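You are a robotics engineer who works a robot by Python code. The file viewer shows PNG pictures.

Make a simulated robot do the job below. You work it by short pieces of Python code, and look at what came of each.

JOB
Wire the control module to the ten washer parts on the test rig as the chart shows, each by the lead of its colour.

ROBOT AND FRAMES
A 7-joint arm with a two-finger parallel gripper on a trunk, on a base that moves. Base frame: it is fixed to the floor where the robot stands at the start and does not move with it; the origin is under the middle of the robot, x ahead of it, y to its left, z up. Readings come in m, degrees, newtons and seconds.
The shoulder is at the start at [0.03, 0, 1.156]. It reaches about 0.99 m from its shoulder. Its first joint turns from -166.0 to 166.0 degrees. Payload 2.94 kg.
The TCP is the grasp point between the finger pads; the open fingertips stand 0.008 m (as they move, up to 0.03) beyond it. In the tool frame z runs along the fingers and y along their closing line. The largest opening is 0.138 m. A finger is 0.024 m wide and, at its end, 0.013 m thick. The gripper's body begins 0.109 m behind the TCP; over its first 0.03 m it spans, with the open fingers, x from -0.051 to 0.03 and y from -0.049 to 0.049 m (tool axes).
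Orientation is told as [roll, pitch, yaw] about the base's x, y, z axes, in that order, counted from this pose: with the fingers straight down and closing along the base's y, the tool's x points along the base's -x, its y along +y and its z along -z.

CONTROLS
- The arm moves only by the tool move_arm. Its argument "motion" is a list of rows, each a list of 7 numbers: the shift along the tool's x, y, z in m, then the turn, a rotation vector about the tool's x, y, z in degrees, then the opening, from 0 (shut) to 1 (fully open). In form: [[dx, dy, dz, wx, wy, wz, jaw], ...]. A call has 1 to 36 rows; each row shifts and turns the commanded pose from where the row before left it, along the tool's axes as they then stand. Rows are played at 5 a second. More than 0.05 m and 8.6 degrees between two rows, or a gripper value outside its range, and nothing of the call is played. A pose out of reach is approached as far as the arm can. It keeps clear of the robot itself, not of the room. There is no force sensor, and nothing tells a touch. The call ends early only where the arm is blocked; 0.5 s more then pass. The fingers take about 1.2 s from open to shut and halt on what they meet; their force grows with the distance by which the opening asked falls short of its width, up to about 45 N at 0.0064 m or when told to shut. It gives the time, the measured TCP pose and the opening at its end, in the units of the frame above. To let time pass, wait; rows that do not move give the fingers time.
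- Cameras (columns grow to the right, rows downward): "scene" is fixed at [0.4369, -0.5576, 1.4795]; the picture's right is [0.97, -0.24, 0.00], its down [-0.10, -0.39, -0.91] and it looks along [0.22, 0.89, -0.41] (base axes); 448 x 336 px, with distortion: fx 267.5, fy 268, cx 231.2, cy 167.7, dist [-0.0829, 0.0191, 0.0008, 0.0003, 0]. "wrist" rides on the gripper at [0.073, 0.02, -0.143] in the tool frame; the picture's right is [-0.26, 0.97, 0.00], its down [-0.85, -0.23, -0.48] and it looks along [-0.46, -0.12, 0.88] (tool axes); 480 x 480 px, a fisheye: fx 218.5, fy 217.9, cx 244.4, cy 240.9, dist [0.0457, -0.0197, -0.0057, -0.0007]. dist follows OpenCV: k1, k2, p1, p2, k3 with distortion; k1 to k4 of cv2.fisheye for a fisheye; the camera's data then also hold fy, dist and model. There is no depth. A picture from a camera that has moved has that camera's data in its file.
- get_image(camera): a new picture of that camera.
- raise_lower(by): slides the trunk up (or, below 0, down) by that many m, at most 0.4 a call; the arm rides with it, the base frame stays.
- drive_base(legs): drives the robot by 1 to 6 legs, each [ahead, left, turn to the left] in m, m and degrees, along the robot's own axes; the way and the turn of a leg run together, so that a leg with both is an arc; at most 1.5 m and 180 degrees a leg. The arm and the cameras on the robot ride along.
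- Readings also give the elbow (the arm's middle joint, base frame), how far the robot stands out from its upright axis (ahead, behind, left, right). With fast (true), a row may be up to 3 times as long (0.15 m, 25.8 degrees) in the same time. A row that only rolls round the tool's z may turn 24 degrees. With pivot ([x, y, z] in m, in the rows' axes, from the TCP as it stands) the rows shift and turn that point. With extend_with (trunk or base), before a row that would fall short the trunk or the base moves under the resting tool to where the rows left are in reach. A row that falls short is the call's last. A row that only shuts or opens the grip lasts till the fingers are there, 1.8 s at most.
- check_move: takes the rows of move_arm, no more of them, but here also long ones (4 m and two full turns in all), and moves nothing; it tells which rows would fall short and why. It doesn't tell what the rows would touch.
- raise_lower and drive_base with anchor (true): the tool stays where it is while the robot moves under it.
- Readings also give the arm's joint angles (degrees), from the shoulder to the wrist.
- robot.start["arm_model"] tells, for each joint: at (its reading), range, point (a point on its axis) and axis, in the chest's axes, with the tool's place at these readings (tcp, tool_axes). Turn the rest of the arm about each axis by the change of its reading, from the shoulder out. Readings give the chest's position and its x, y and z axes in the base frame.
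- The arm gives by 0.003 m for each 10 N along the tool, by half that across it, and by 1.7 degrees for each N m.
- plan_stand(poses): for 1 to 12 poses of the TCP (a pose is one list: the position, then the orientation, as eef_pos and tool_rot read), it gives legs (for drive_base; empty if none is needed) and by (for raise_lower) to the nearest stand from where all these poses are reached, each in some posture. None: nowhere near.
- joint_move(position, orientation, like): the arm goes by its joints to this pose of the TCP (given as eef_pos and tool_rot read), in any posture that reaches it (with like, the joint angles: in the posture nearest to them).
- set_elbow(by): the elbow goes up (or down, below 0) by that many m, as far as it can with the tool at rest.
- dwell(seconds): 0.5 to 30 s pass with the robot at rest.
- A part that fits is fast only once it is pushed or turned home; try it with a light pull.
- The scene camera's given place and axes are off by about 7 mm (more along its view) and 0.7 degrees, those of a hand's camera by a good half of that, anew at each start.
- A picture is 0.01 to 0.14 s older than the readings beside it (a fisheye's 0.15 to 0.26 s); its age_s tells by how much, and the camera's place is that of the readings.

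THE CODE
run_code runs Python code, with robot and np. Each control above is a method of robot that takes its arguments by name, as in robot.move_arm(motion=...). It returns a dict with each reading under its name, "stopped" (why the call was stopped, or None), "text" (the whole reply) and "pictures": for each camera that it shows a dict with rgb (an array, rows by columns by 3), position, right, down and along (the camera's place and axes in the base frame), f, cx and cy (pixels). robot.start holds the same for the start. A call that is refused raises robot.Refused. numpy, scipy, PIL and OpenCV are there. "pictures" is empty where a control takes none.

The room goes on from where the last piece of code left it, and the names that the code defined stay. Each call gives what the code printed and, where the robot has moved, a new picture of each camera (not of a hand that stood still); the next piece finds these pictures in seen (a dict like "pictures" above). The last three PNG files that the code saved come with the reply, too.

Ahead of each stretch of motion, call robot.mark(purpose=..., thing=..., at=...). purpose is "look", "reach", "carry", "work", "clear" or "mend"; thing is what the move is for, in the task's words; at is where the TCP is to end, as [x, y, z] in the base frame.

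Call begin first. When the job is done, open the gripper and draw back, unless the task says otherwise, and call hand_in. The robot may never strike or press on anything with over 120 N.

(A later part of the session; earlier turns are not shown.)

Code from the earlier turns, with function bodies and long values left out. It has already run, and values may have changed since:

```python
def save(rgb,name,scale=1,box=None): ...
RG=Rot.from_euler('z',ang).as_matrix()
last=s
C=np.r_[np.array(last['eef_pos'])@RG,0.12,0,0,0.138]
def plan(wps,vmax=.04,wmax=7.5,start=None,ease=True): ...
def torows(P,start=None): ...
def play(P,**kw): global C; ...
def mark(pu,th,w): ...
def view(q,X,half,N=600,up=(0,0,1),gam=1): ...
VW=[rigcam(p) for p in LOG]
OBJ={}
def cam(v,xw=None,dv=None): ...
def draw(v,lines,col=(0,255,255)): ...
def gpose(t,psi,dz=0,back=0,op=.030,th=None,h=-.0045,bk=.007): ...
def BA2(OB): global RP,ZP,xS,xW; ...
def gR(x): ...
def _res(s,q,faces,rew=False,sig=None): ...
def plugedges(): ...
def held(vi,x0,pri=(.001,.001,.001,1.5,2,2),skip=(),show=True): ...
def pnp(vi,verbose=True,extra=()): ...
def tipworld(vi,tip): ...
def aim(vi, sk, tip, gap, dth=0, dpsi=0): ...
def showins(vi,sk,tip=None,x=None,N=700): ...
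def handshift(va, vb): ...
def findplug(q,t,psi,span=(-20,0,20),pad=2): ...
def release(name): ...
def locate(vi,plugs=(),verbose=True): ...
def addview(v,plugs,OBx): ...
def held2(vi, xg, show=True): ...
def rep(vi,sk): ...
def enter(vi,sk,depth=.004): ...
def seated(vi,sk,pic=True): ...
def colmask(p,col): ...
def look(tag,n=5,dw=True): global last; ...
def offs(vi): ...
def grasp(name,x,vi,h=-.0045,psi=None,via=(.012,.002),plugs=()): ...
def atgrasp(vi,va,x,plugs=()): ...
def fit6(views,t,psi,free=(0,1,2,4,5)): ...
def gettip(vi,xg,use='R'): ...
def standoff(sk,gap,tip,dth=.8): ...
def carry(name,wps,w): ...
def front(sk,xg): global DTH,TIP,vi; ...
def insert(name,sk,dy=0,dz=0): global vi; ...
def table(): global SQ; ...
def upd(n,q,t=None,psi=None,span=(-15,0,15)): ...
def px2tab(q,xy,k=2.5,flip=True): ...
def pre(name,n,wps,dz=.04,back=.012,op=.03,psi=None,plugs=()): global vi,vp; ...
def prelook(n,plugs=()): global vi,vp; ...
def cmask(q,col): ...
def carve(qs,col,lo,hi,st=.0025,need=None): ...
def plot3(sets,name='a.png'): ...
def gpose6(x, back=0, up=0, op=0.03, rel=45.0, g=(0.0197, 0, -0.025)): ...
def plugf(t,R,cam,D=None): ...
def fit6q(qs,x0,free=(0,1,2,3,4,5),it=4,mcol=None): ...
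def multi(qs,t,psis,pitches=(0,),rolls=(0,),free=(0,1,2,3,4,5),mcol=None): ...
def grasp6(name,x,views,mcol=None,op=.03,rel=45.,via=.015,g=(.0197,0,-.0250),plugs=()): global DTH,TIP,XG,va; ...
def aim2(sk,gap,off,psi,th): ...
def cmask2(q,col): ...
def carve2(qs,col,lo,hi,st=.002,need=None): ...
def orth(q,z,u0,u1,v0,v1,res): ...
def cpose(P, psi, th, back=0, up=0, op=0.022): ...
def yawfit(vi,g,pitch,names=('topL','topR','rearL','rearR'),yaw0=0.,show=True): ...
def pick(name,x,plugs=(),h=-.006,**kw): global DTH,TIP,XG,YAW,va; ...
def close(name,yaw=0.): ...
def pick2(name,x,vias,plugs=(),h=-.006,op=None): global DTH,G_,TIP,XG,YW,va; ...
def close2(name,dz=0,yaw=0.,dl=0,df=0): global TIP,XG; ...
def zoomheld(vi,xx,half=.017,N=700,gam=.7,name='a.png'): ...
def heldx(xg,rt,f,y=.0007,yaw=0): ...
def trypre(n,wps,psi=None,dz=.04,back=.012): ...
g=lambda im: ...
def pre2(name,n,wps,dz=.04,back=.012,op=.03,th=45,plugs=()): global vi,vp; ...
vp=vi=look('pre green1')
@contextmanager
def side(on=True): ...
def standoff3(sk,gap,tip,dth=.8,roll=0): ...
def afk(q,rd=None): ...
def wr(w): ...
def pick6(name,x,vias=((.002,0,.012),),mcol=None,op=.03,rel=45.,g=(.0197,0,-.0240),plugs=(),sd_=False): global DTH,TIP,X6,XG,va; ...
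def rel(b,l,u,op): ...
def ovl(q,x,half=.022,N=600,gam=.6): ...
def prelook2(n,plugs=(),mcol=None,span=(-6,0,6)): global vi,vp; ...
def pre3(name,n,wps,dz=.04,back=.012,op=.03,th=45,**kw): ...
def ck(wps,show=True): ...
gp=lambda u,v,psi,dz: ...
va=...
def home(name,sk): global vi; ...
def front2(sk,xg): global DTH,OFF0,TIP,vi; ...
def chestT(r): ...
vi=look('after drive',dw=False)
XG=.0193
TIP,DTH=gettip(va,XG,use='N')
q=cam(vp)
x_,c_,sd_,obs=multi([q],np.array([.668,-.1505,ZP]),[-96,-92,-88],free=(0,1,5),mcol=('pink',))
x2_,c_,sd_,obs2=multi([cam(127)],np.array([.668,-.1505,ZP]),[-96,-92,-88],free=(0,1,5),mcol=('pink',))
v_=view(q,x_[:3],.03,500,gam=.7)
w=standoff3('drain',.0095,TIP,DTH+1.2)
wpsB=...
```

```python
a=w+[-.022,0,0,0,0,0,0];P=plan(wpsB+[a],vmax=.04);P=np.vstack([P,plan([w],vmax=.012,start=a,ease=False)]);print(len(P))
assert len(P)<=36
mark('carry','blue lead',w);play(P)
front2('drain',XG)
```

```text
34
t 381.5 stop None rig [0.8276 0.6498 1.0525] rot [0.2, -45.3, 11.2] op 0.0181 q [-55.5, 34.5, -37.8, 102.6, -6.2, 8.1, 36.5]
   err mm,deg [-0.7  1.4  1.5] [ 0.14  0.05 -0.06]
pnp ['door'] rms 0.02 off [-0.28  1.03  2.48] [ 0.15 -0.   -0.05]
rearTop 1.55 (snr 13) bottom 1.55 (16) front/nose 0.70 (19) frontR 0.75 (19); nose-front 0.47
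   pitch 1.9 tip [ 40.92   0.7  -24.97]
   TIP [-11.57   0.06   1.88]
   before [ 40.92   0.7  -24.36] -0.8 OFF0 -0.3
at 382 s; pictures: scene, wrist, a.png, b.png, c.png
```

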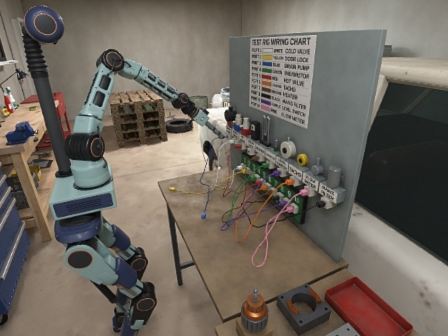

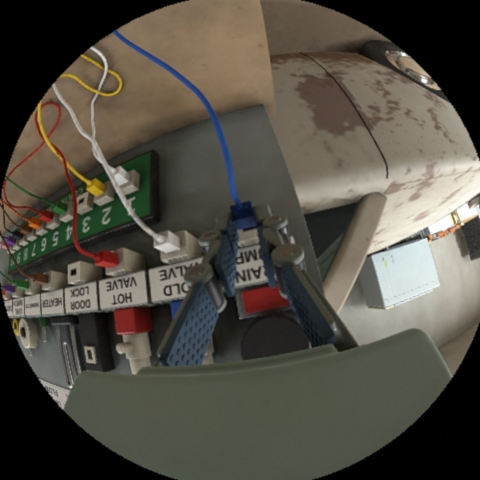

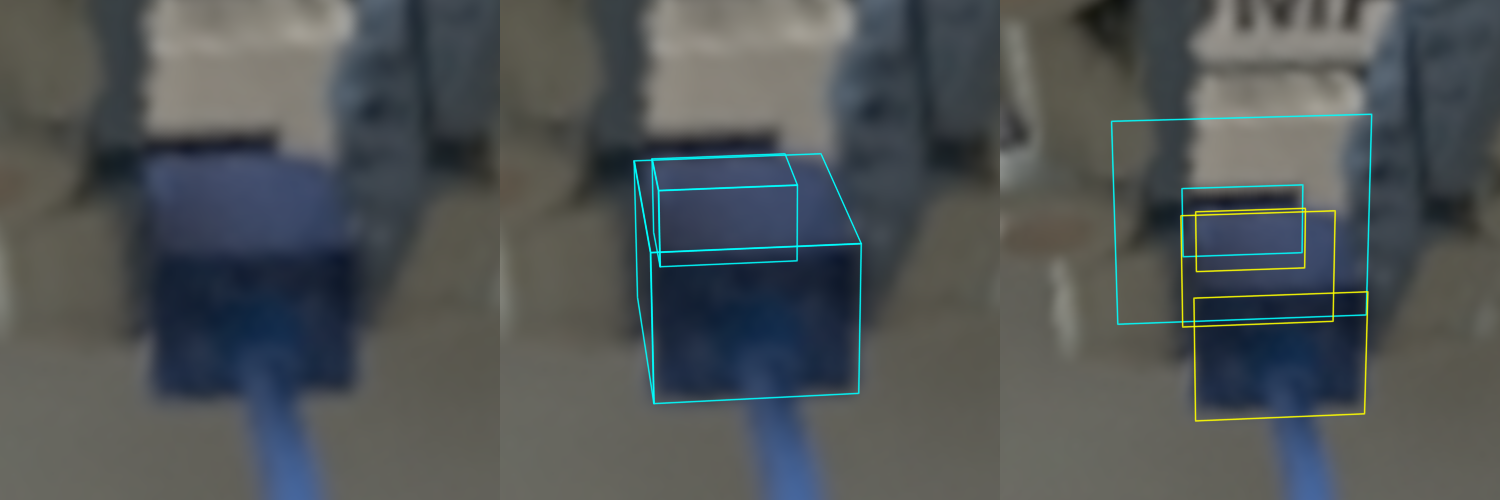

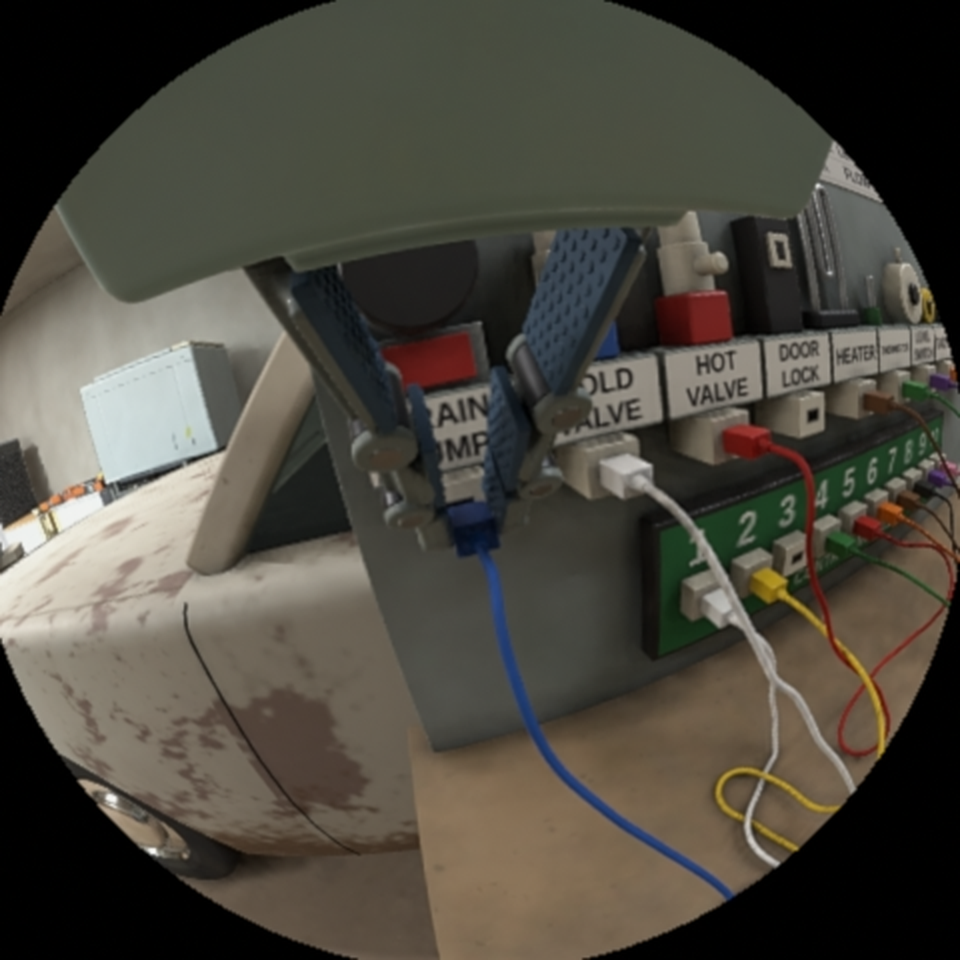

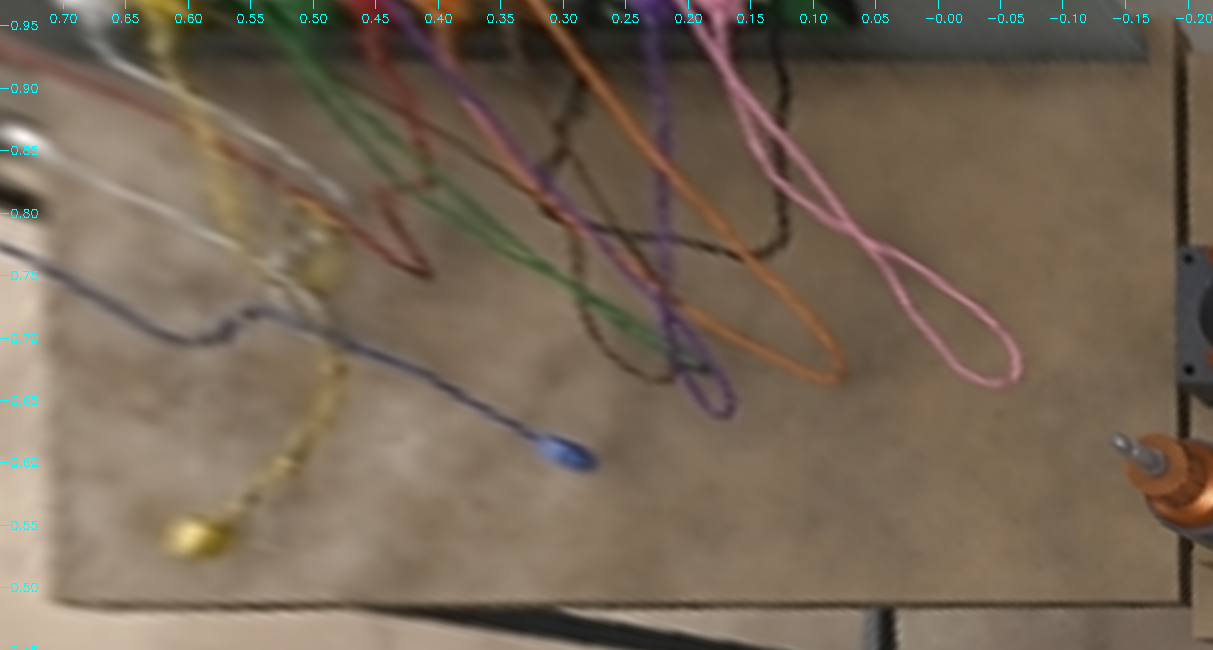

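```python
v_dr=vi
im=np.vstack([seated(vi,'P2'),seated(vi,'cold')]);save(im,'c.png')
ok=insert('blue lead','drain')
print(ok,(RG.T@last['eef_pos']).round(4),C.round(4))
save(VW[vi]['rgb'][::-1,::-1],'b.png',2)
```

```text
seat P2 gap mm [0.6] +- [0.2] 164
seat cold gap mm [1.4] +- [0.2] 215
t 383.5 stop None rig [0.8431 0.6493 1.0491] rot [0.0, -46.7, 11.7] op 0.0181 q [-53.6, 36.4, -36.8, 100.9, -6.2, 6.2, 36.2]
   err mm,deg [-3.6  0.9  1.1] [-0.    0.24  0.3 ]
pnp ['door'] rms 0.01 off [-4.07  1.49  1.47] [-0.06  0.23  0.42]
   TIP [ 3.6   0.7  -1.18]
t 384.7 stop None rig [0.849  0.6494 1.0501] rot [-0.2, -46.1, 11.9] op 0.0181 q [-51.5, 36.8, -34.9, 98.9, -6.1, 7.9, 35.4]
   err mm,deg [-9.   1.1  2.1] [-0.14  0.84  0.35]
no holes
   TIP [ 9.76  0.85 -0.48]
t 386.0 stop None rig [0.8486 0.6493 1.0496] rot [0.0, -46.9, 11.8] op 0.0181 q [-53.2, 36.7, -36.6, 100.3, -6.1, 6.2, 36.1]
   err mm,deg [1.1 0.9 1.6] [-0.    0.04  0.4 ]
no holes
   TIP [ 7.86  0.02 -1.06]
rearTop 1.70 (snr 9) bottom 1.45 (17) front/nose 1.00 (13) frontR 1.00 (20); nose-front 0.47
HOLDS pull mm 1.4
True [0.8485 0.6493 1.0496] [ 0.8474  0.6483  1.048   0.     46.9422  0.      0.    ]
at 387 s; pictures: scene, wrist, c.png, a.png, b.png
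```

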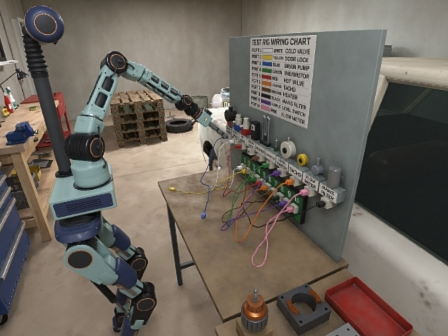

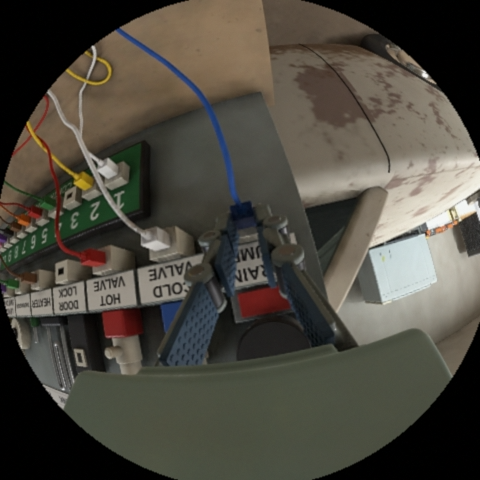

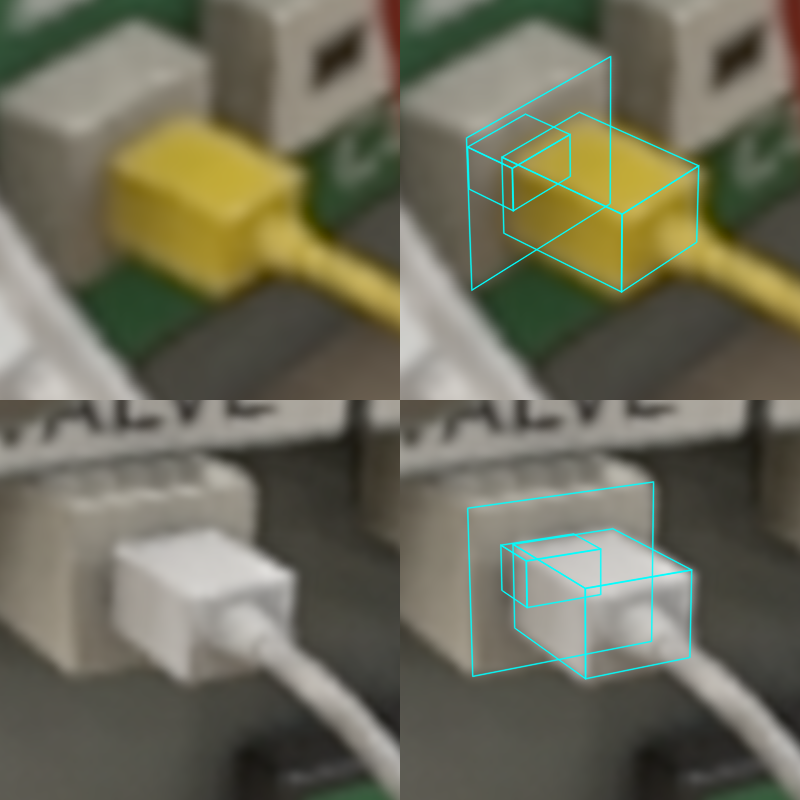

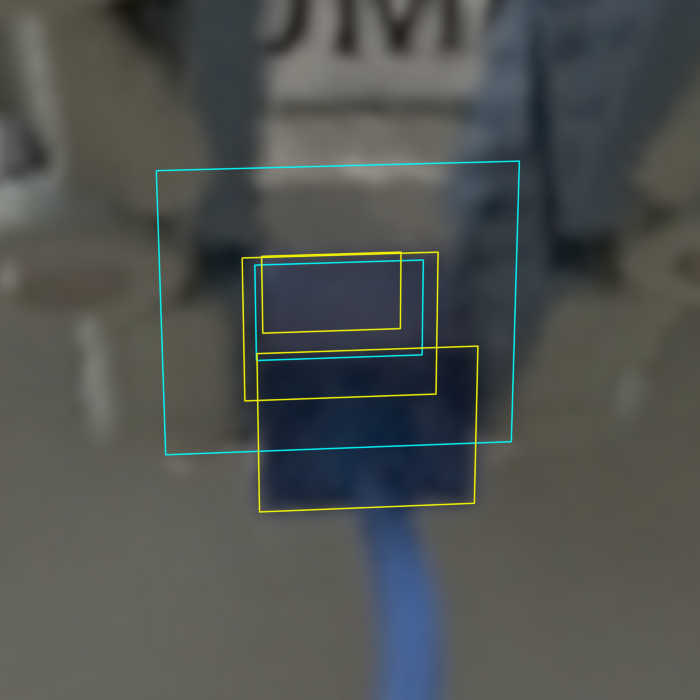

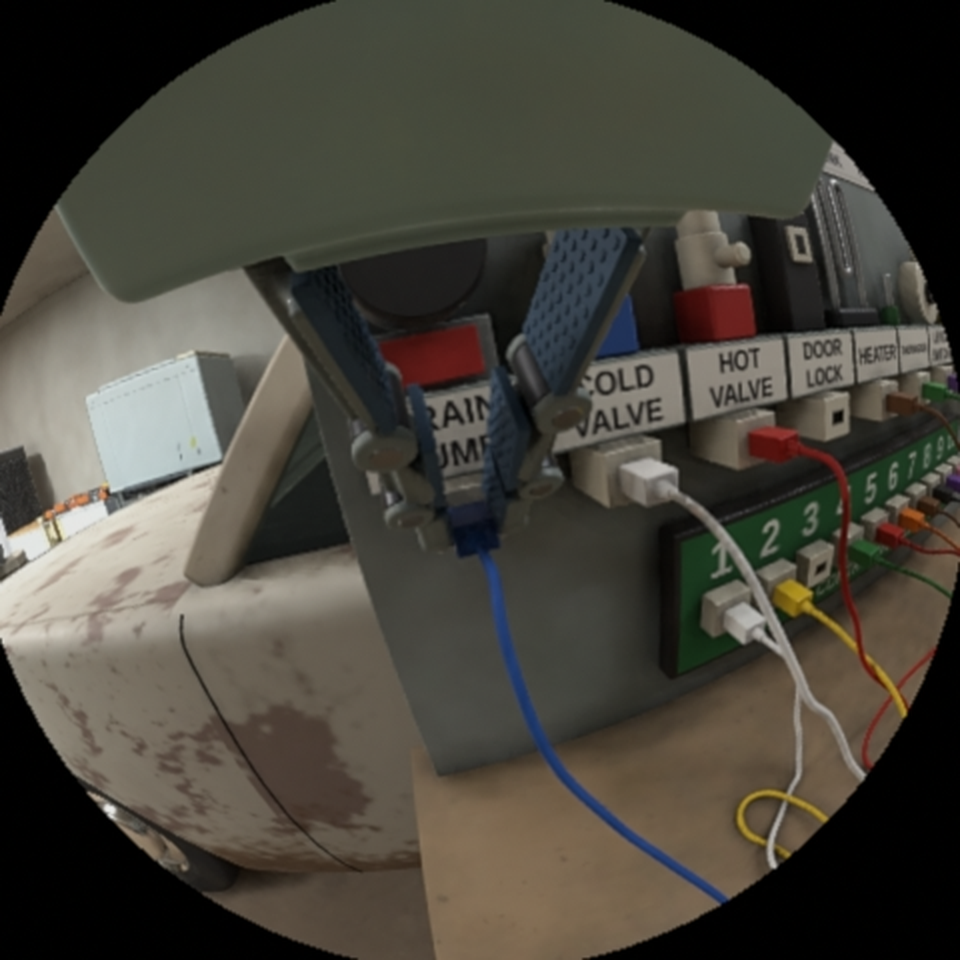

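```python
T=table()
o1=upd('blue1',SQ,t=[.608,.297,ZP],psi=-120,span=(-12,0,12))
xa,c,sd,oa=multi([SQ],OBJ['blue1']['t'],[OBJ['blue1']['psi']],free=(0,1,5))
with side(): xb,c,sd,obb=multi([SQ],OBJ['blue1']['t']+[0,0,.002],[OBJ['blue1']['psi']],free=(0,1,5));pb=obb[0].pic(350)
save(np.hstack([oa[0].pic(350),pb]),'a.png')
save(view(SQ,np.array([.68,.42,.85]),.24,900,gam=.9)['rgb'],'b.png');save(T,'c.png')
```

```text
blue1 [   0.6078    0.2993 -118.1137] 16 [0.0004 0.0005 1.3477]
    [   0.6078    0.2993    0.8088    0.        0.     -118.1137] 17.2
    [   0.6085    0.2974    0.8108    0.        0.     -117.6878] 30.5
at 387 s; pictures: a.png, b.png, c.png
```

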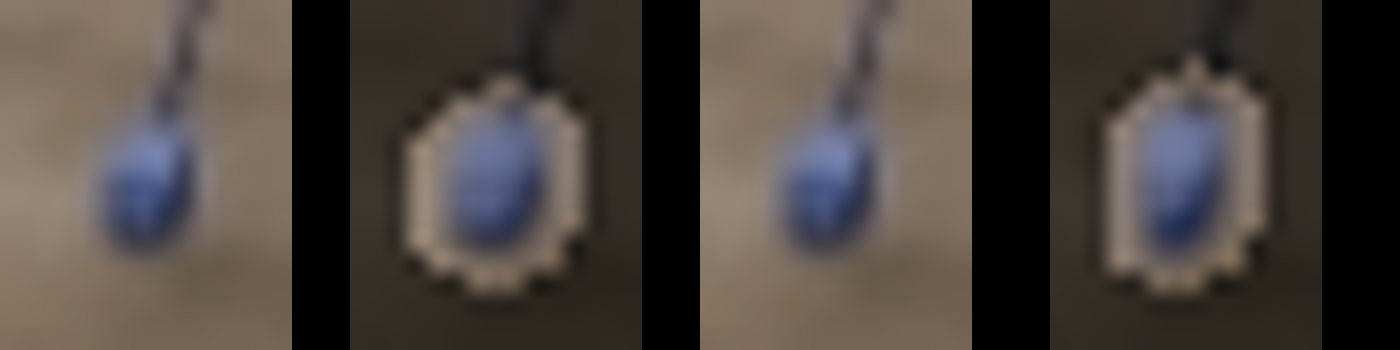

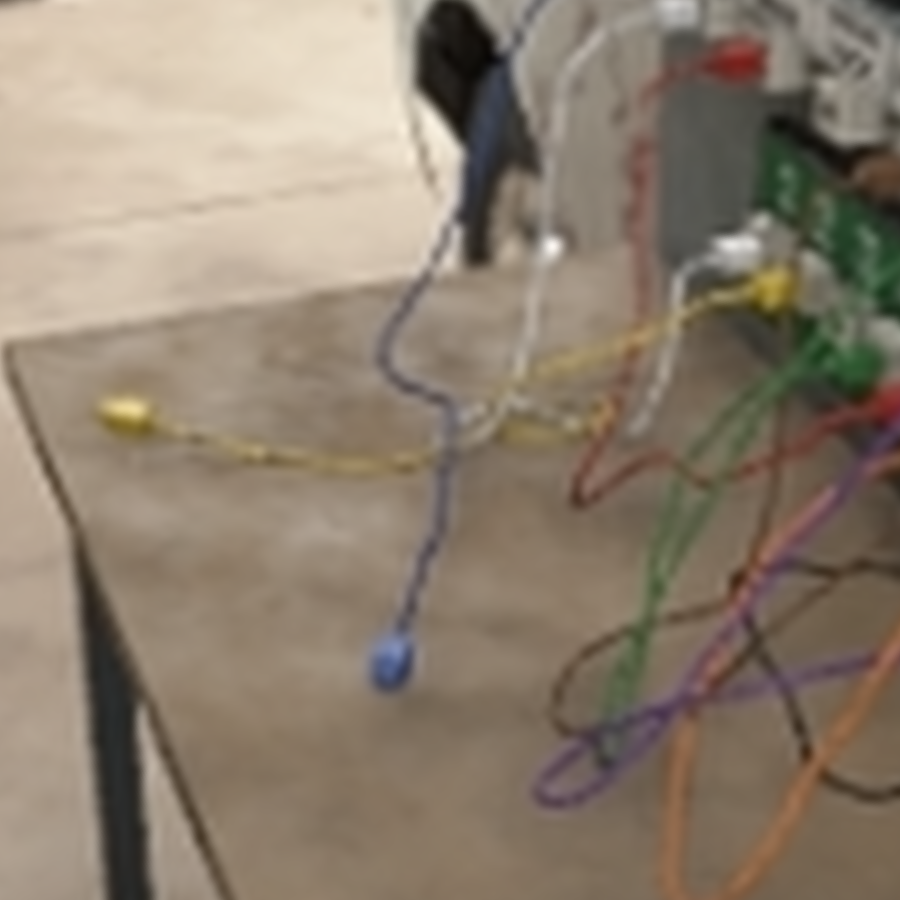

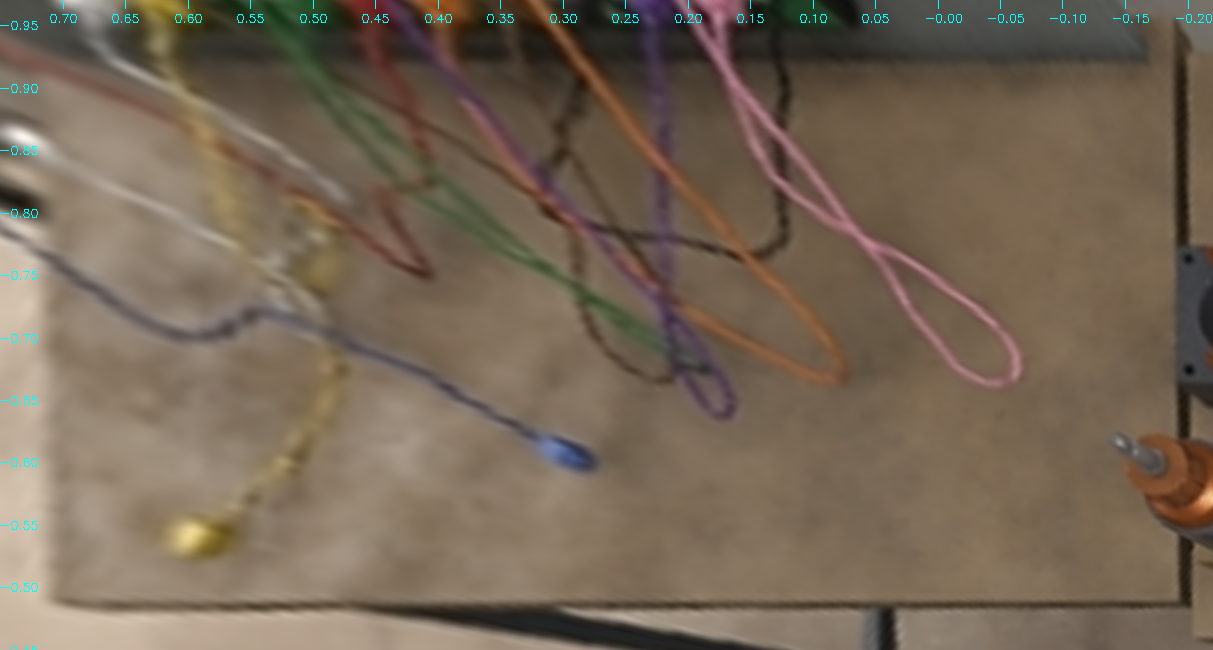

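```python
a0=C+[-.038,0,.035,0,0,0,0];a0[6]=.03
wB=gpose(OBJ['blue1']['t'],OBJ['blue1']['psi'],.04,.012)
viaB=[[.70,.57,1.07,-30,45,0,.03],[.635,.43,.99,-82,45,0,.03]]
P=plan([a0]+viaB+[wB,gpose(OBJ['blue1']['t'],OBJ['blue1']['psi'])]);t_=robot.check_move(motion=torows(P))['text'];print(len(P),t_)
assert 'every row' in t_
a=release('blue lead')
xa,xb=pre3('blue lead','blue1',[a]+viaB)
```

```text
20 every row is in reach
t 387.2 stop None rig [0.8486 0.6509 1.0516] rot [0.1, -47.1, 11.8] op 0.0302 q [-53.0, 36.9, -36.6, 99.9, -6.0, 6.3, 36.0]
   err mm,deg [-0.8  2.6  3.6] [ 0.07 -0.16  0.47]
t 391.5 stop None rig [0.6212 0.3283 0.8782] rot [-0.3, -45.1, -106.4] op 0.0297 q [-48.9, 76.6, -63.1, 95.7, 26.7, 62.7, 102.2]
   err mm,deg [-1.5  1.   4.2] [0.01 0.23 0.1 ]
no loc
 flat
    [   0.607     0.3029    0.8088   -1.191     1.4102 -119.2368] 39.9
    [   0.607     0.3029    0.8088   -1.3237    1.3868 -119.2373] 39.9
    [   0.607     0.303     0.8088   -1.2663    1.3834 -119.2669] 40.2
 side
    [   0.6113    0.3082    0.8107   -2.0779    3.4128 -117.1218] 82.2
    [   0.6107    0.3083    0.8107   -4.7154    3.049  -118.3349] 84.9
    [   0.6103    0.308     0.8107   -4.5115    2.1169 -118.7415] 85.5
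at 392 s; pictures: scene, wrist, a.png, b.png
```

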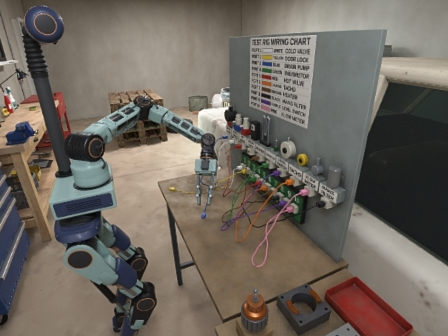

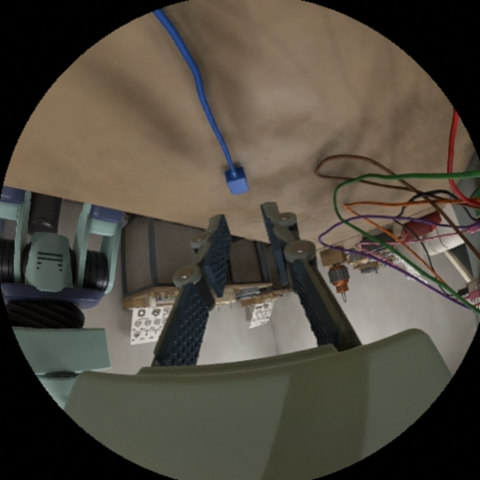

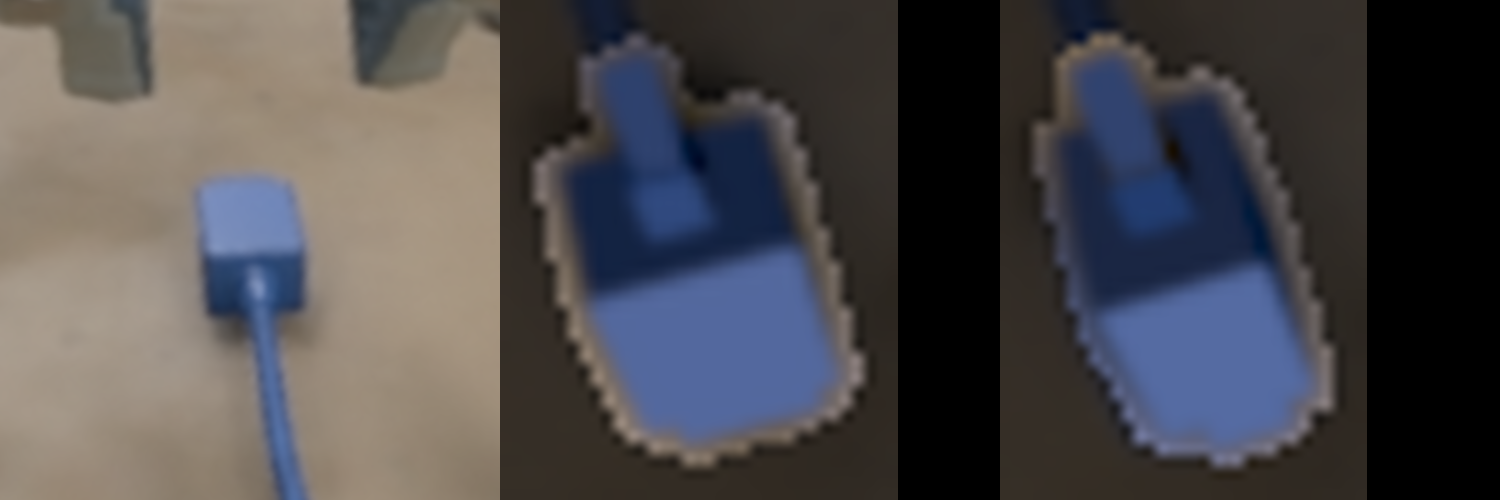

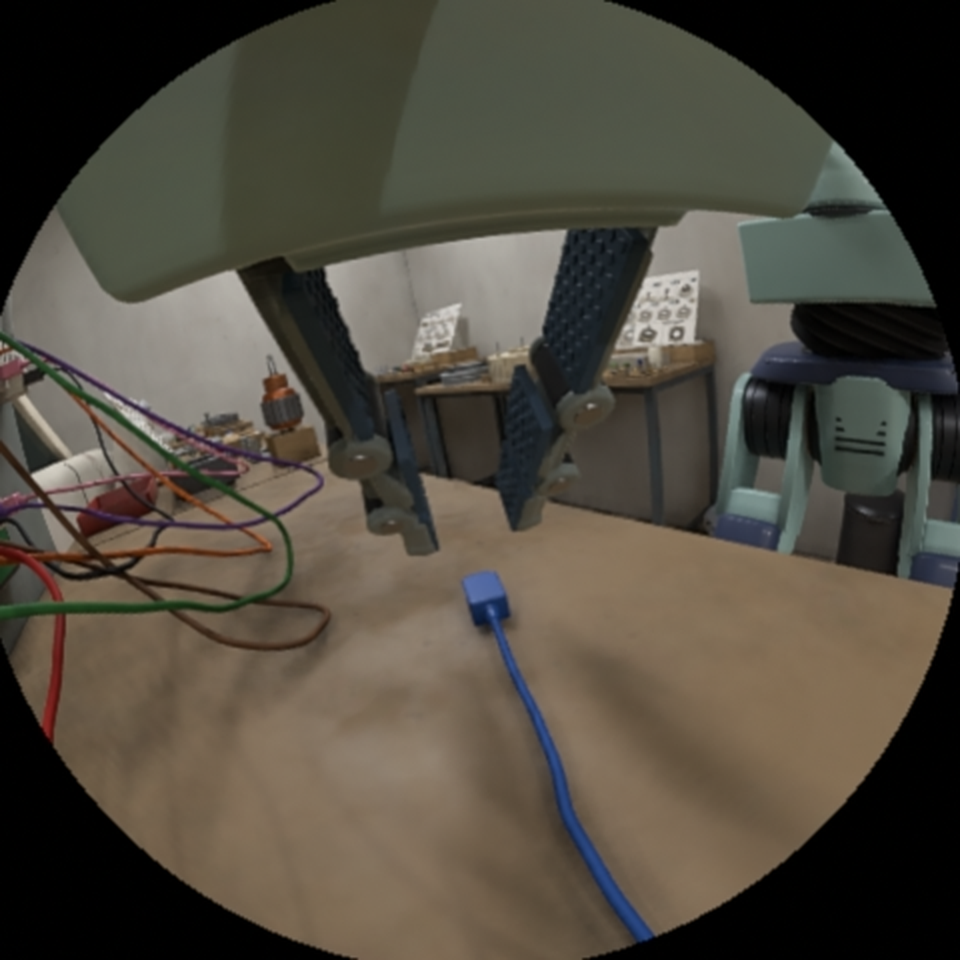

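```python
print(offs(vp)*1e3)
r_=pick6('blue lead',[.6069,.3014,ZP,0,0,-119.],g=(.0200,0,-.0232))
print(XG,TIP,DTH,offs(va)*1e3)
```

```text
[-0.8612  2.6126  2.2432]
t 393.4 stop None rig [0.6179 0.3169 0.8314] rot [-0.3, -45.1, -107.2] op 0.03 q [-46.4, 80.6, -59.9, 94.3, 28.9, 59.7, 103.9]
   err mm,deg [0.5 0.6 0.2] [0.01 0.23 0.19]
no loc
plug [   0.6053    0.301     0.8088   -0.7565    0.3542 -119.0721] 30 in jaws [ 19.8  -1.5 -23.9] from pre [ 18.6  -0.3 -23.9] rpy [-0.6  0.6 -0.1]
   x by z reading 17.3
   x by size [ 24.4  -2.1 -25.8] 26
rearTop 2.25 (snr 28) bottom 2.75 (3) front/nose 1.95 (20) frontR 2.00 (20); nose-front 0.49
   pitch 0.6 tip [ 39.7   0.7 -23.5]
0.018596170027763155 [ 0.0397  0.0007 -0.0235] 0.6069468168758937 [-1.1694  1.304   1.4129]
at 394 s; pictures: scene, wrist, a.png, b.png
```

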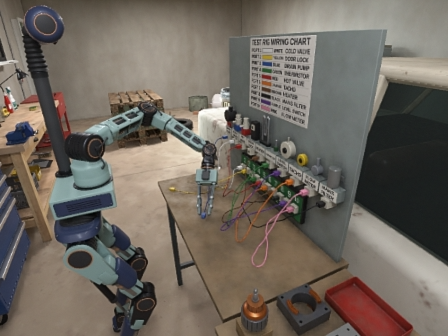

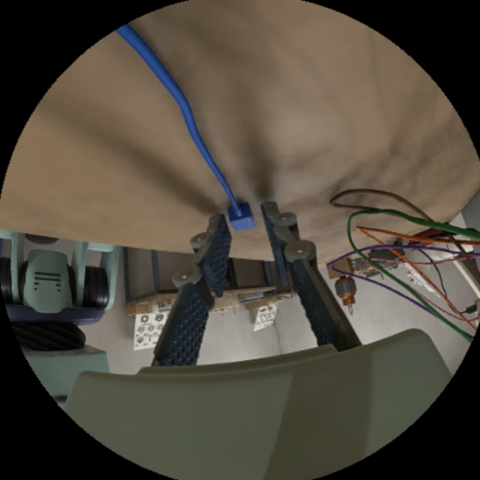

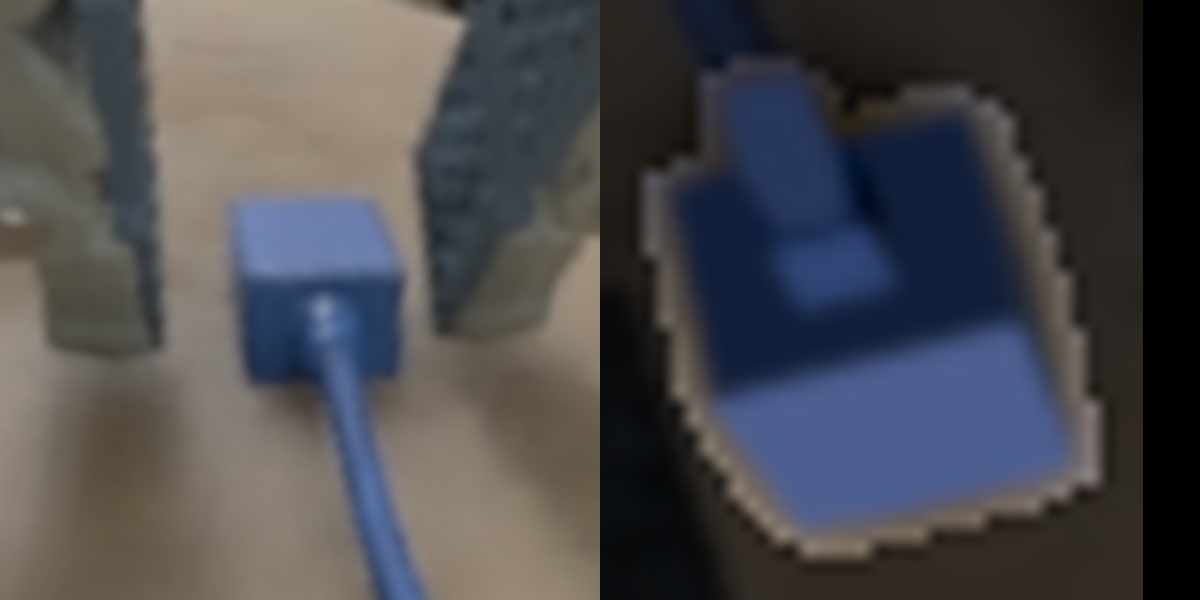

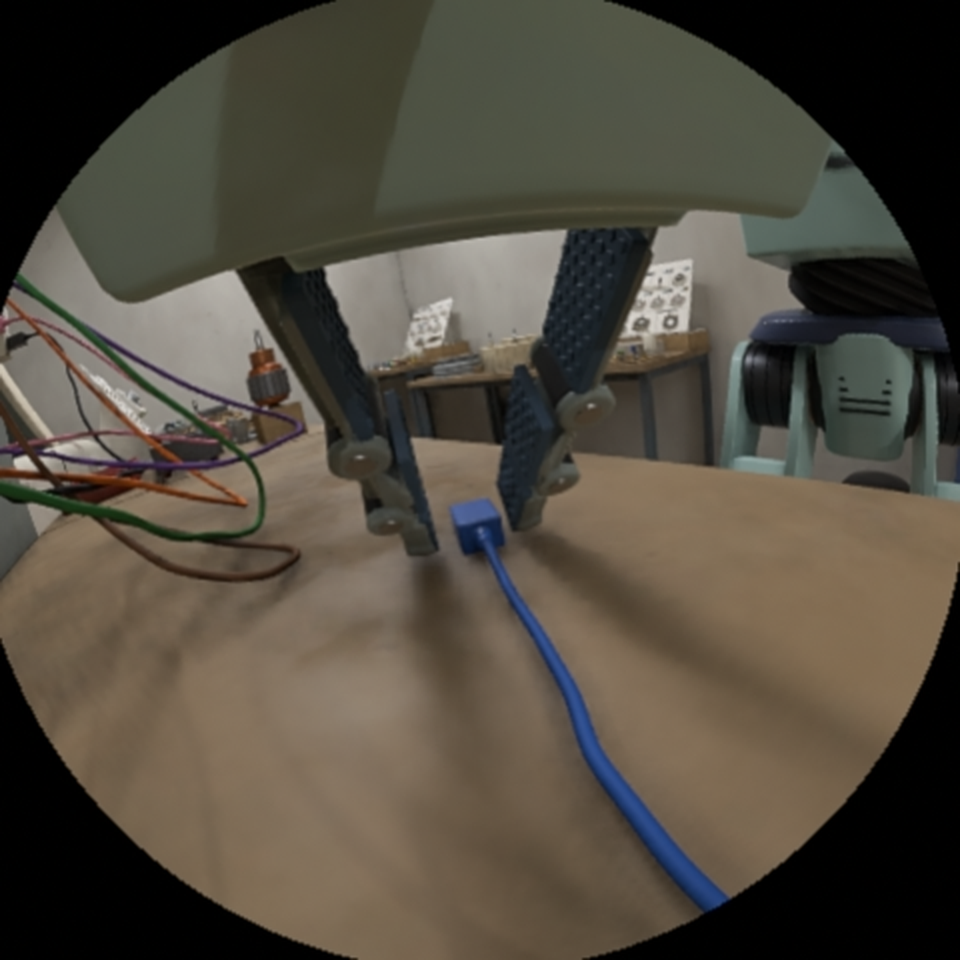

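```python
close2('blue lead',dz=.0006,df=-.0012,dl=-.002)
assert .016<last['opening']<.0195
w=standoff3('P3',.0095,TIP,DTH+.8);w[0]+=.001;print(w.round(4))
carry('blue lead',[C+[0,.004,.022,2,0,0,0],[.628,.35,.89,-97,45,0,0],[.675,.385,.925,-52,45.3,0,0],[.755,.393,.934,-12,45.8,0,0]],w)
front2('P3',XG)
```

```text
t 394.7 stop None rig [0.6172 0.3196 0.8332] rot [-0.3, -45.1, -107.3] op 0.0179 q [-46.8, 80.4, -60.0, 94.5, 28.9, 59.9, 104.0]
   err mm,deg [0.8 1.3 1.4] [0.01 0.23 0.09]
opening 0.0179
[ 0.8397  0.3902  0.9298  0.     46.4069  0.      0.    ]
t 399.3 stop None rig [0.8425 0.3914 0.9308] rot [0.3, -46.7, 11.2] op 0.0179 q [-23.3, 45.6, -34.9, 113.0, -40.5, -28.9, 53.3]
   err mm,deg [2.8 1.2 1. ] [ 0.21 -0.29  0.02]
no holes
rearTop 1.70 (snr 11) bottom 2.30 (5) front/nose 0.90 (17) frontR 0.90 (16); nose-front 0.47
   pitch 1.9 tip [ 40.9    0.7  -24.82]
   TIP [-8.    0.93  0.63]
   before [ 40.9   0.7 -24.1] 0.6 OFF0 2.4
at 400 s; pictures: scene, wrist, a.png, b.png, c.png
```

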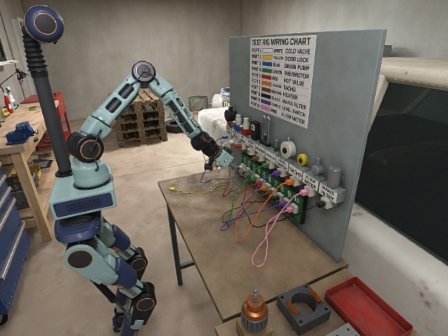

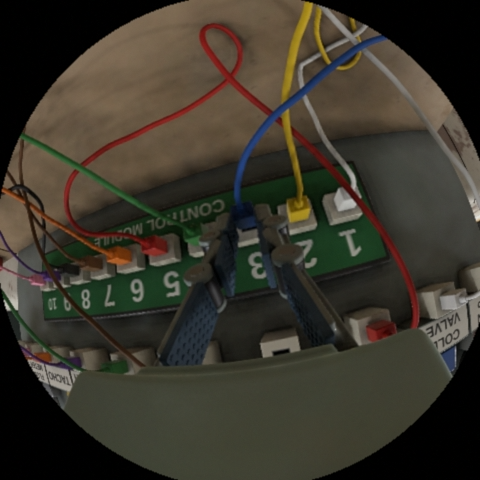

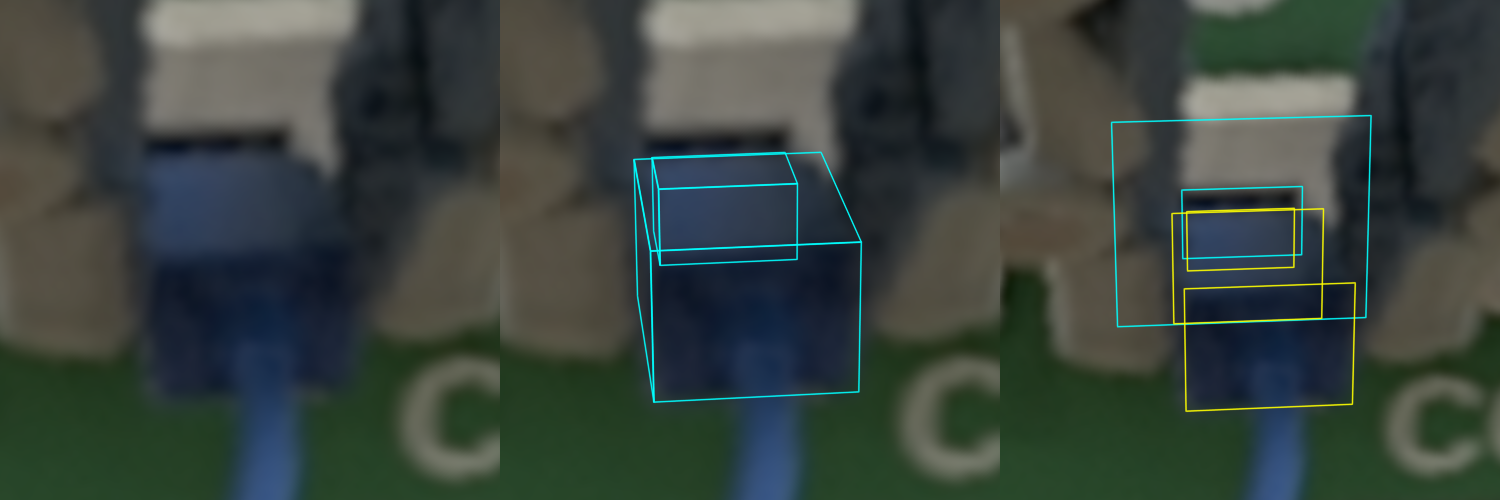

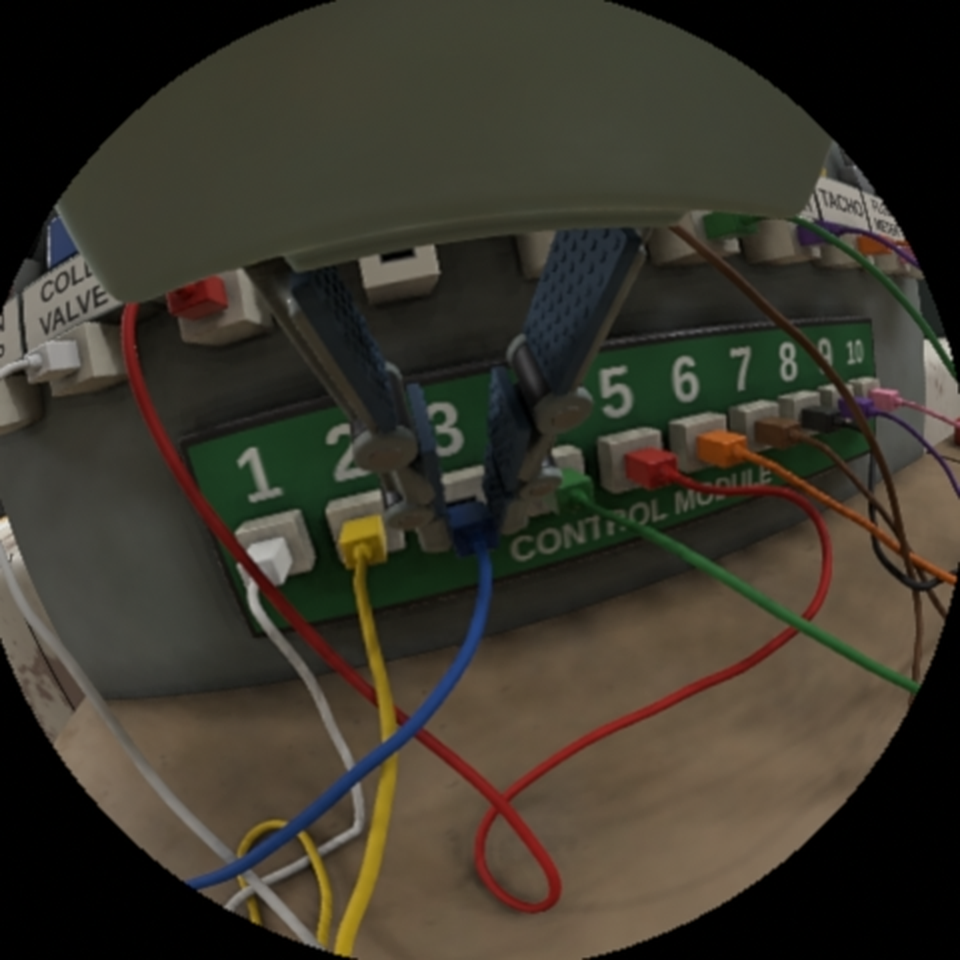

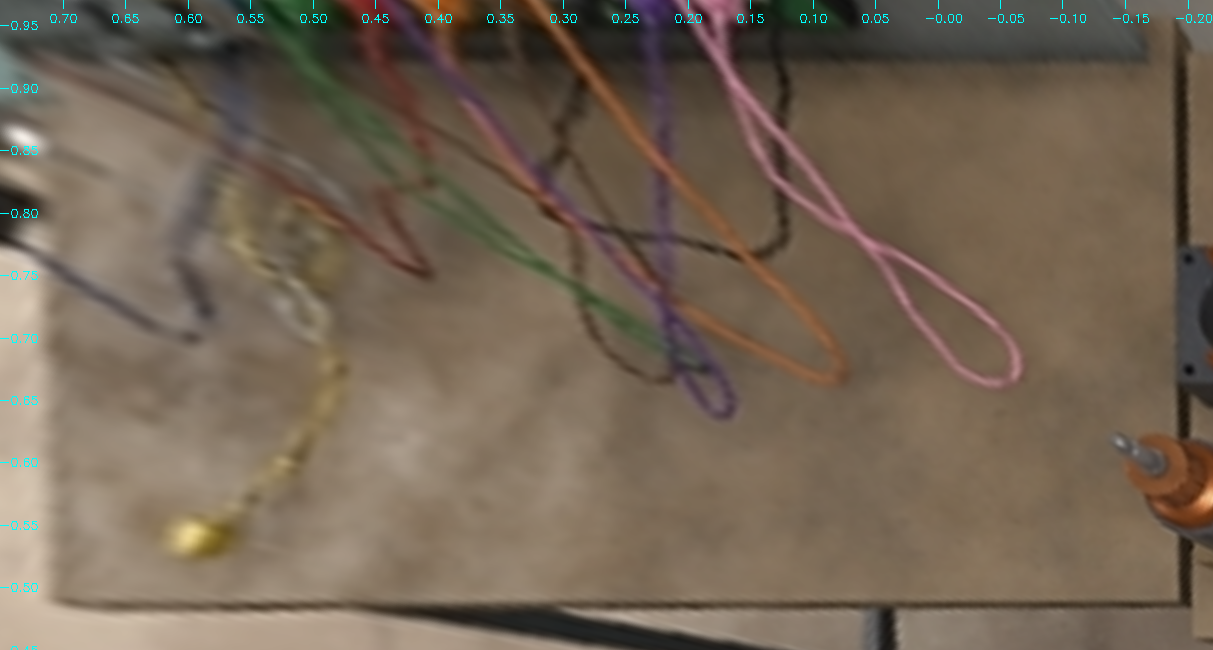

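```python
ok=insert('blue lead','P3',dz=.0004)
print(ok,(RG.T@last['eef_pos']).round(4),C.round(4))
save(VW[vi]['rgb'][::-1,::-1],'b.png',2)
```

```text
t 401.0 stop None rig [0.8528 0.391  0.9303] rot [0.1, -46.7, 11.6] op 0.0179 q [-22.3, 46.4, -33.9, 110.7, -41.5, -27.8, 54.2]
   err mm,deg [-2.2  1.7  1.1] [0.07 0.24 0.27]
no holes
   TIP [ 1.87  0.53 -0.09]
t 402.5 stop None rig [0.8579 0.3919 0.9306] rot [0.1, -46.0, 11.7] op 0.0179 q [-20.4, 46.2, -31.9, 108.7, -44.7, -25.7, 56.1]
   err mm,deg [-8.7  2.6  1.4] [0.07 0.94 0.37]
no holes
   TIP [ 7.84 -0.06 -0.5 ]
t 403.9 stop None rig [0.8567 0.3919 0.9303] rot [0.2, -47.0, 11.6] op 0.0179 q [-22.5, 47.1, -34.6, 110.2, -41.7, -28.7, 54.8]
   err mm,deg [3.2 2.7 1.1] [ 0.14 -0.06  0.35]
no holes
   TIP [ 7.29  0.72 -0.29]
rearTop 1.75 (snr 13) bottom 0.80 (4) front/nose 0.90 (12) frontR 0.95 (23); nose-front 0.47
CHECK pull mm 0.8
False [0.8567 0.3919 0.9303] [ 0.8535  0.3892  0.9292  0.     46.9422  0.      0.    ]
at 404 s; pictures: scene, wrist, a.png, b.png
```

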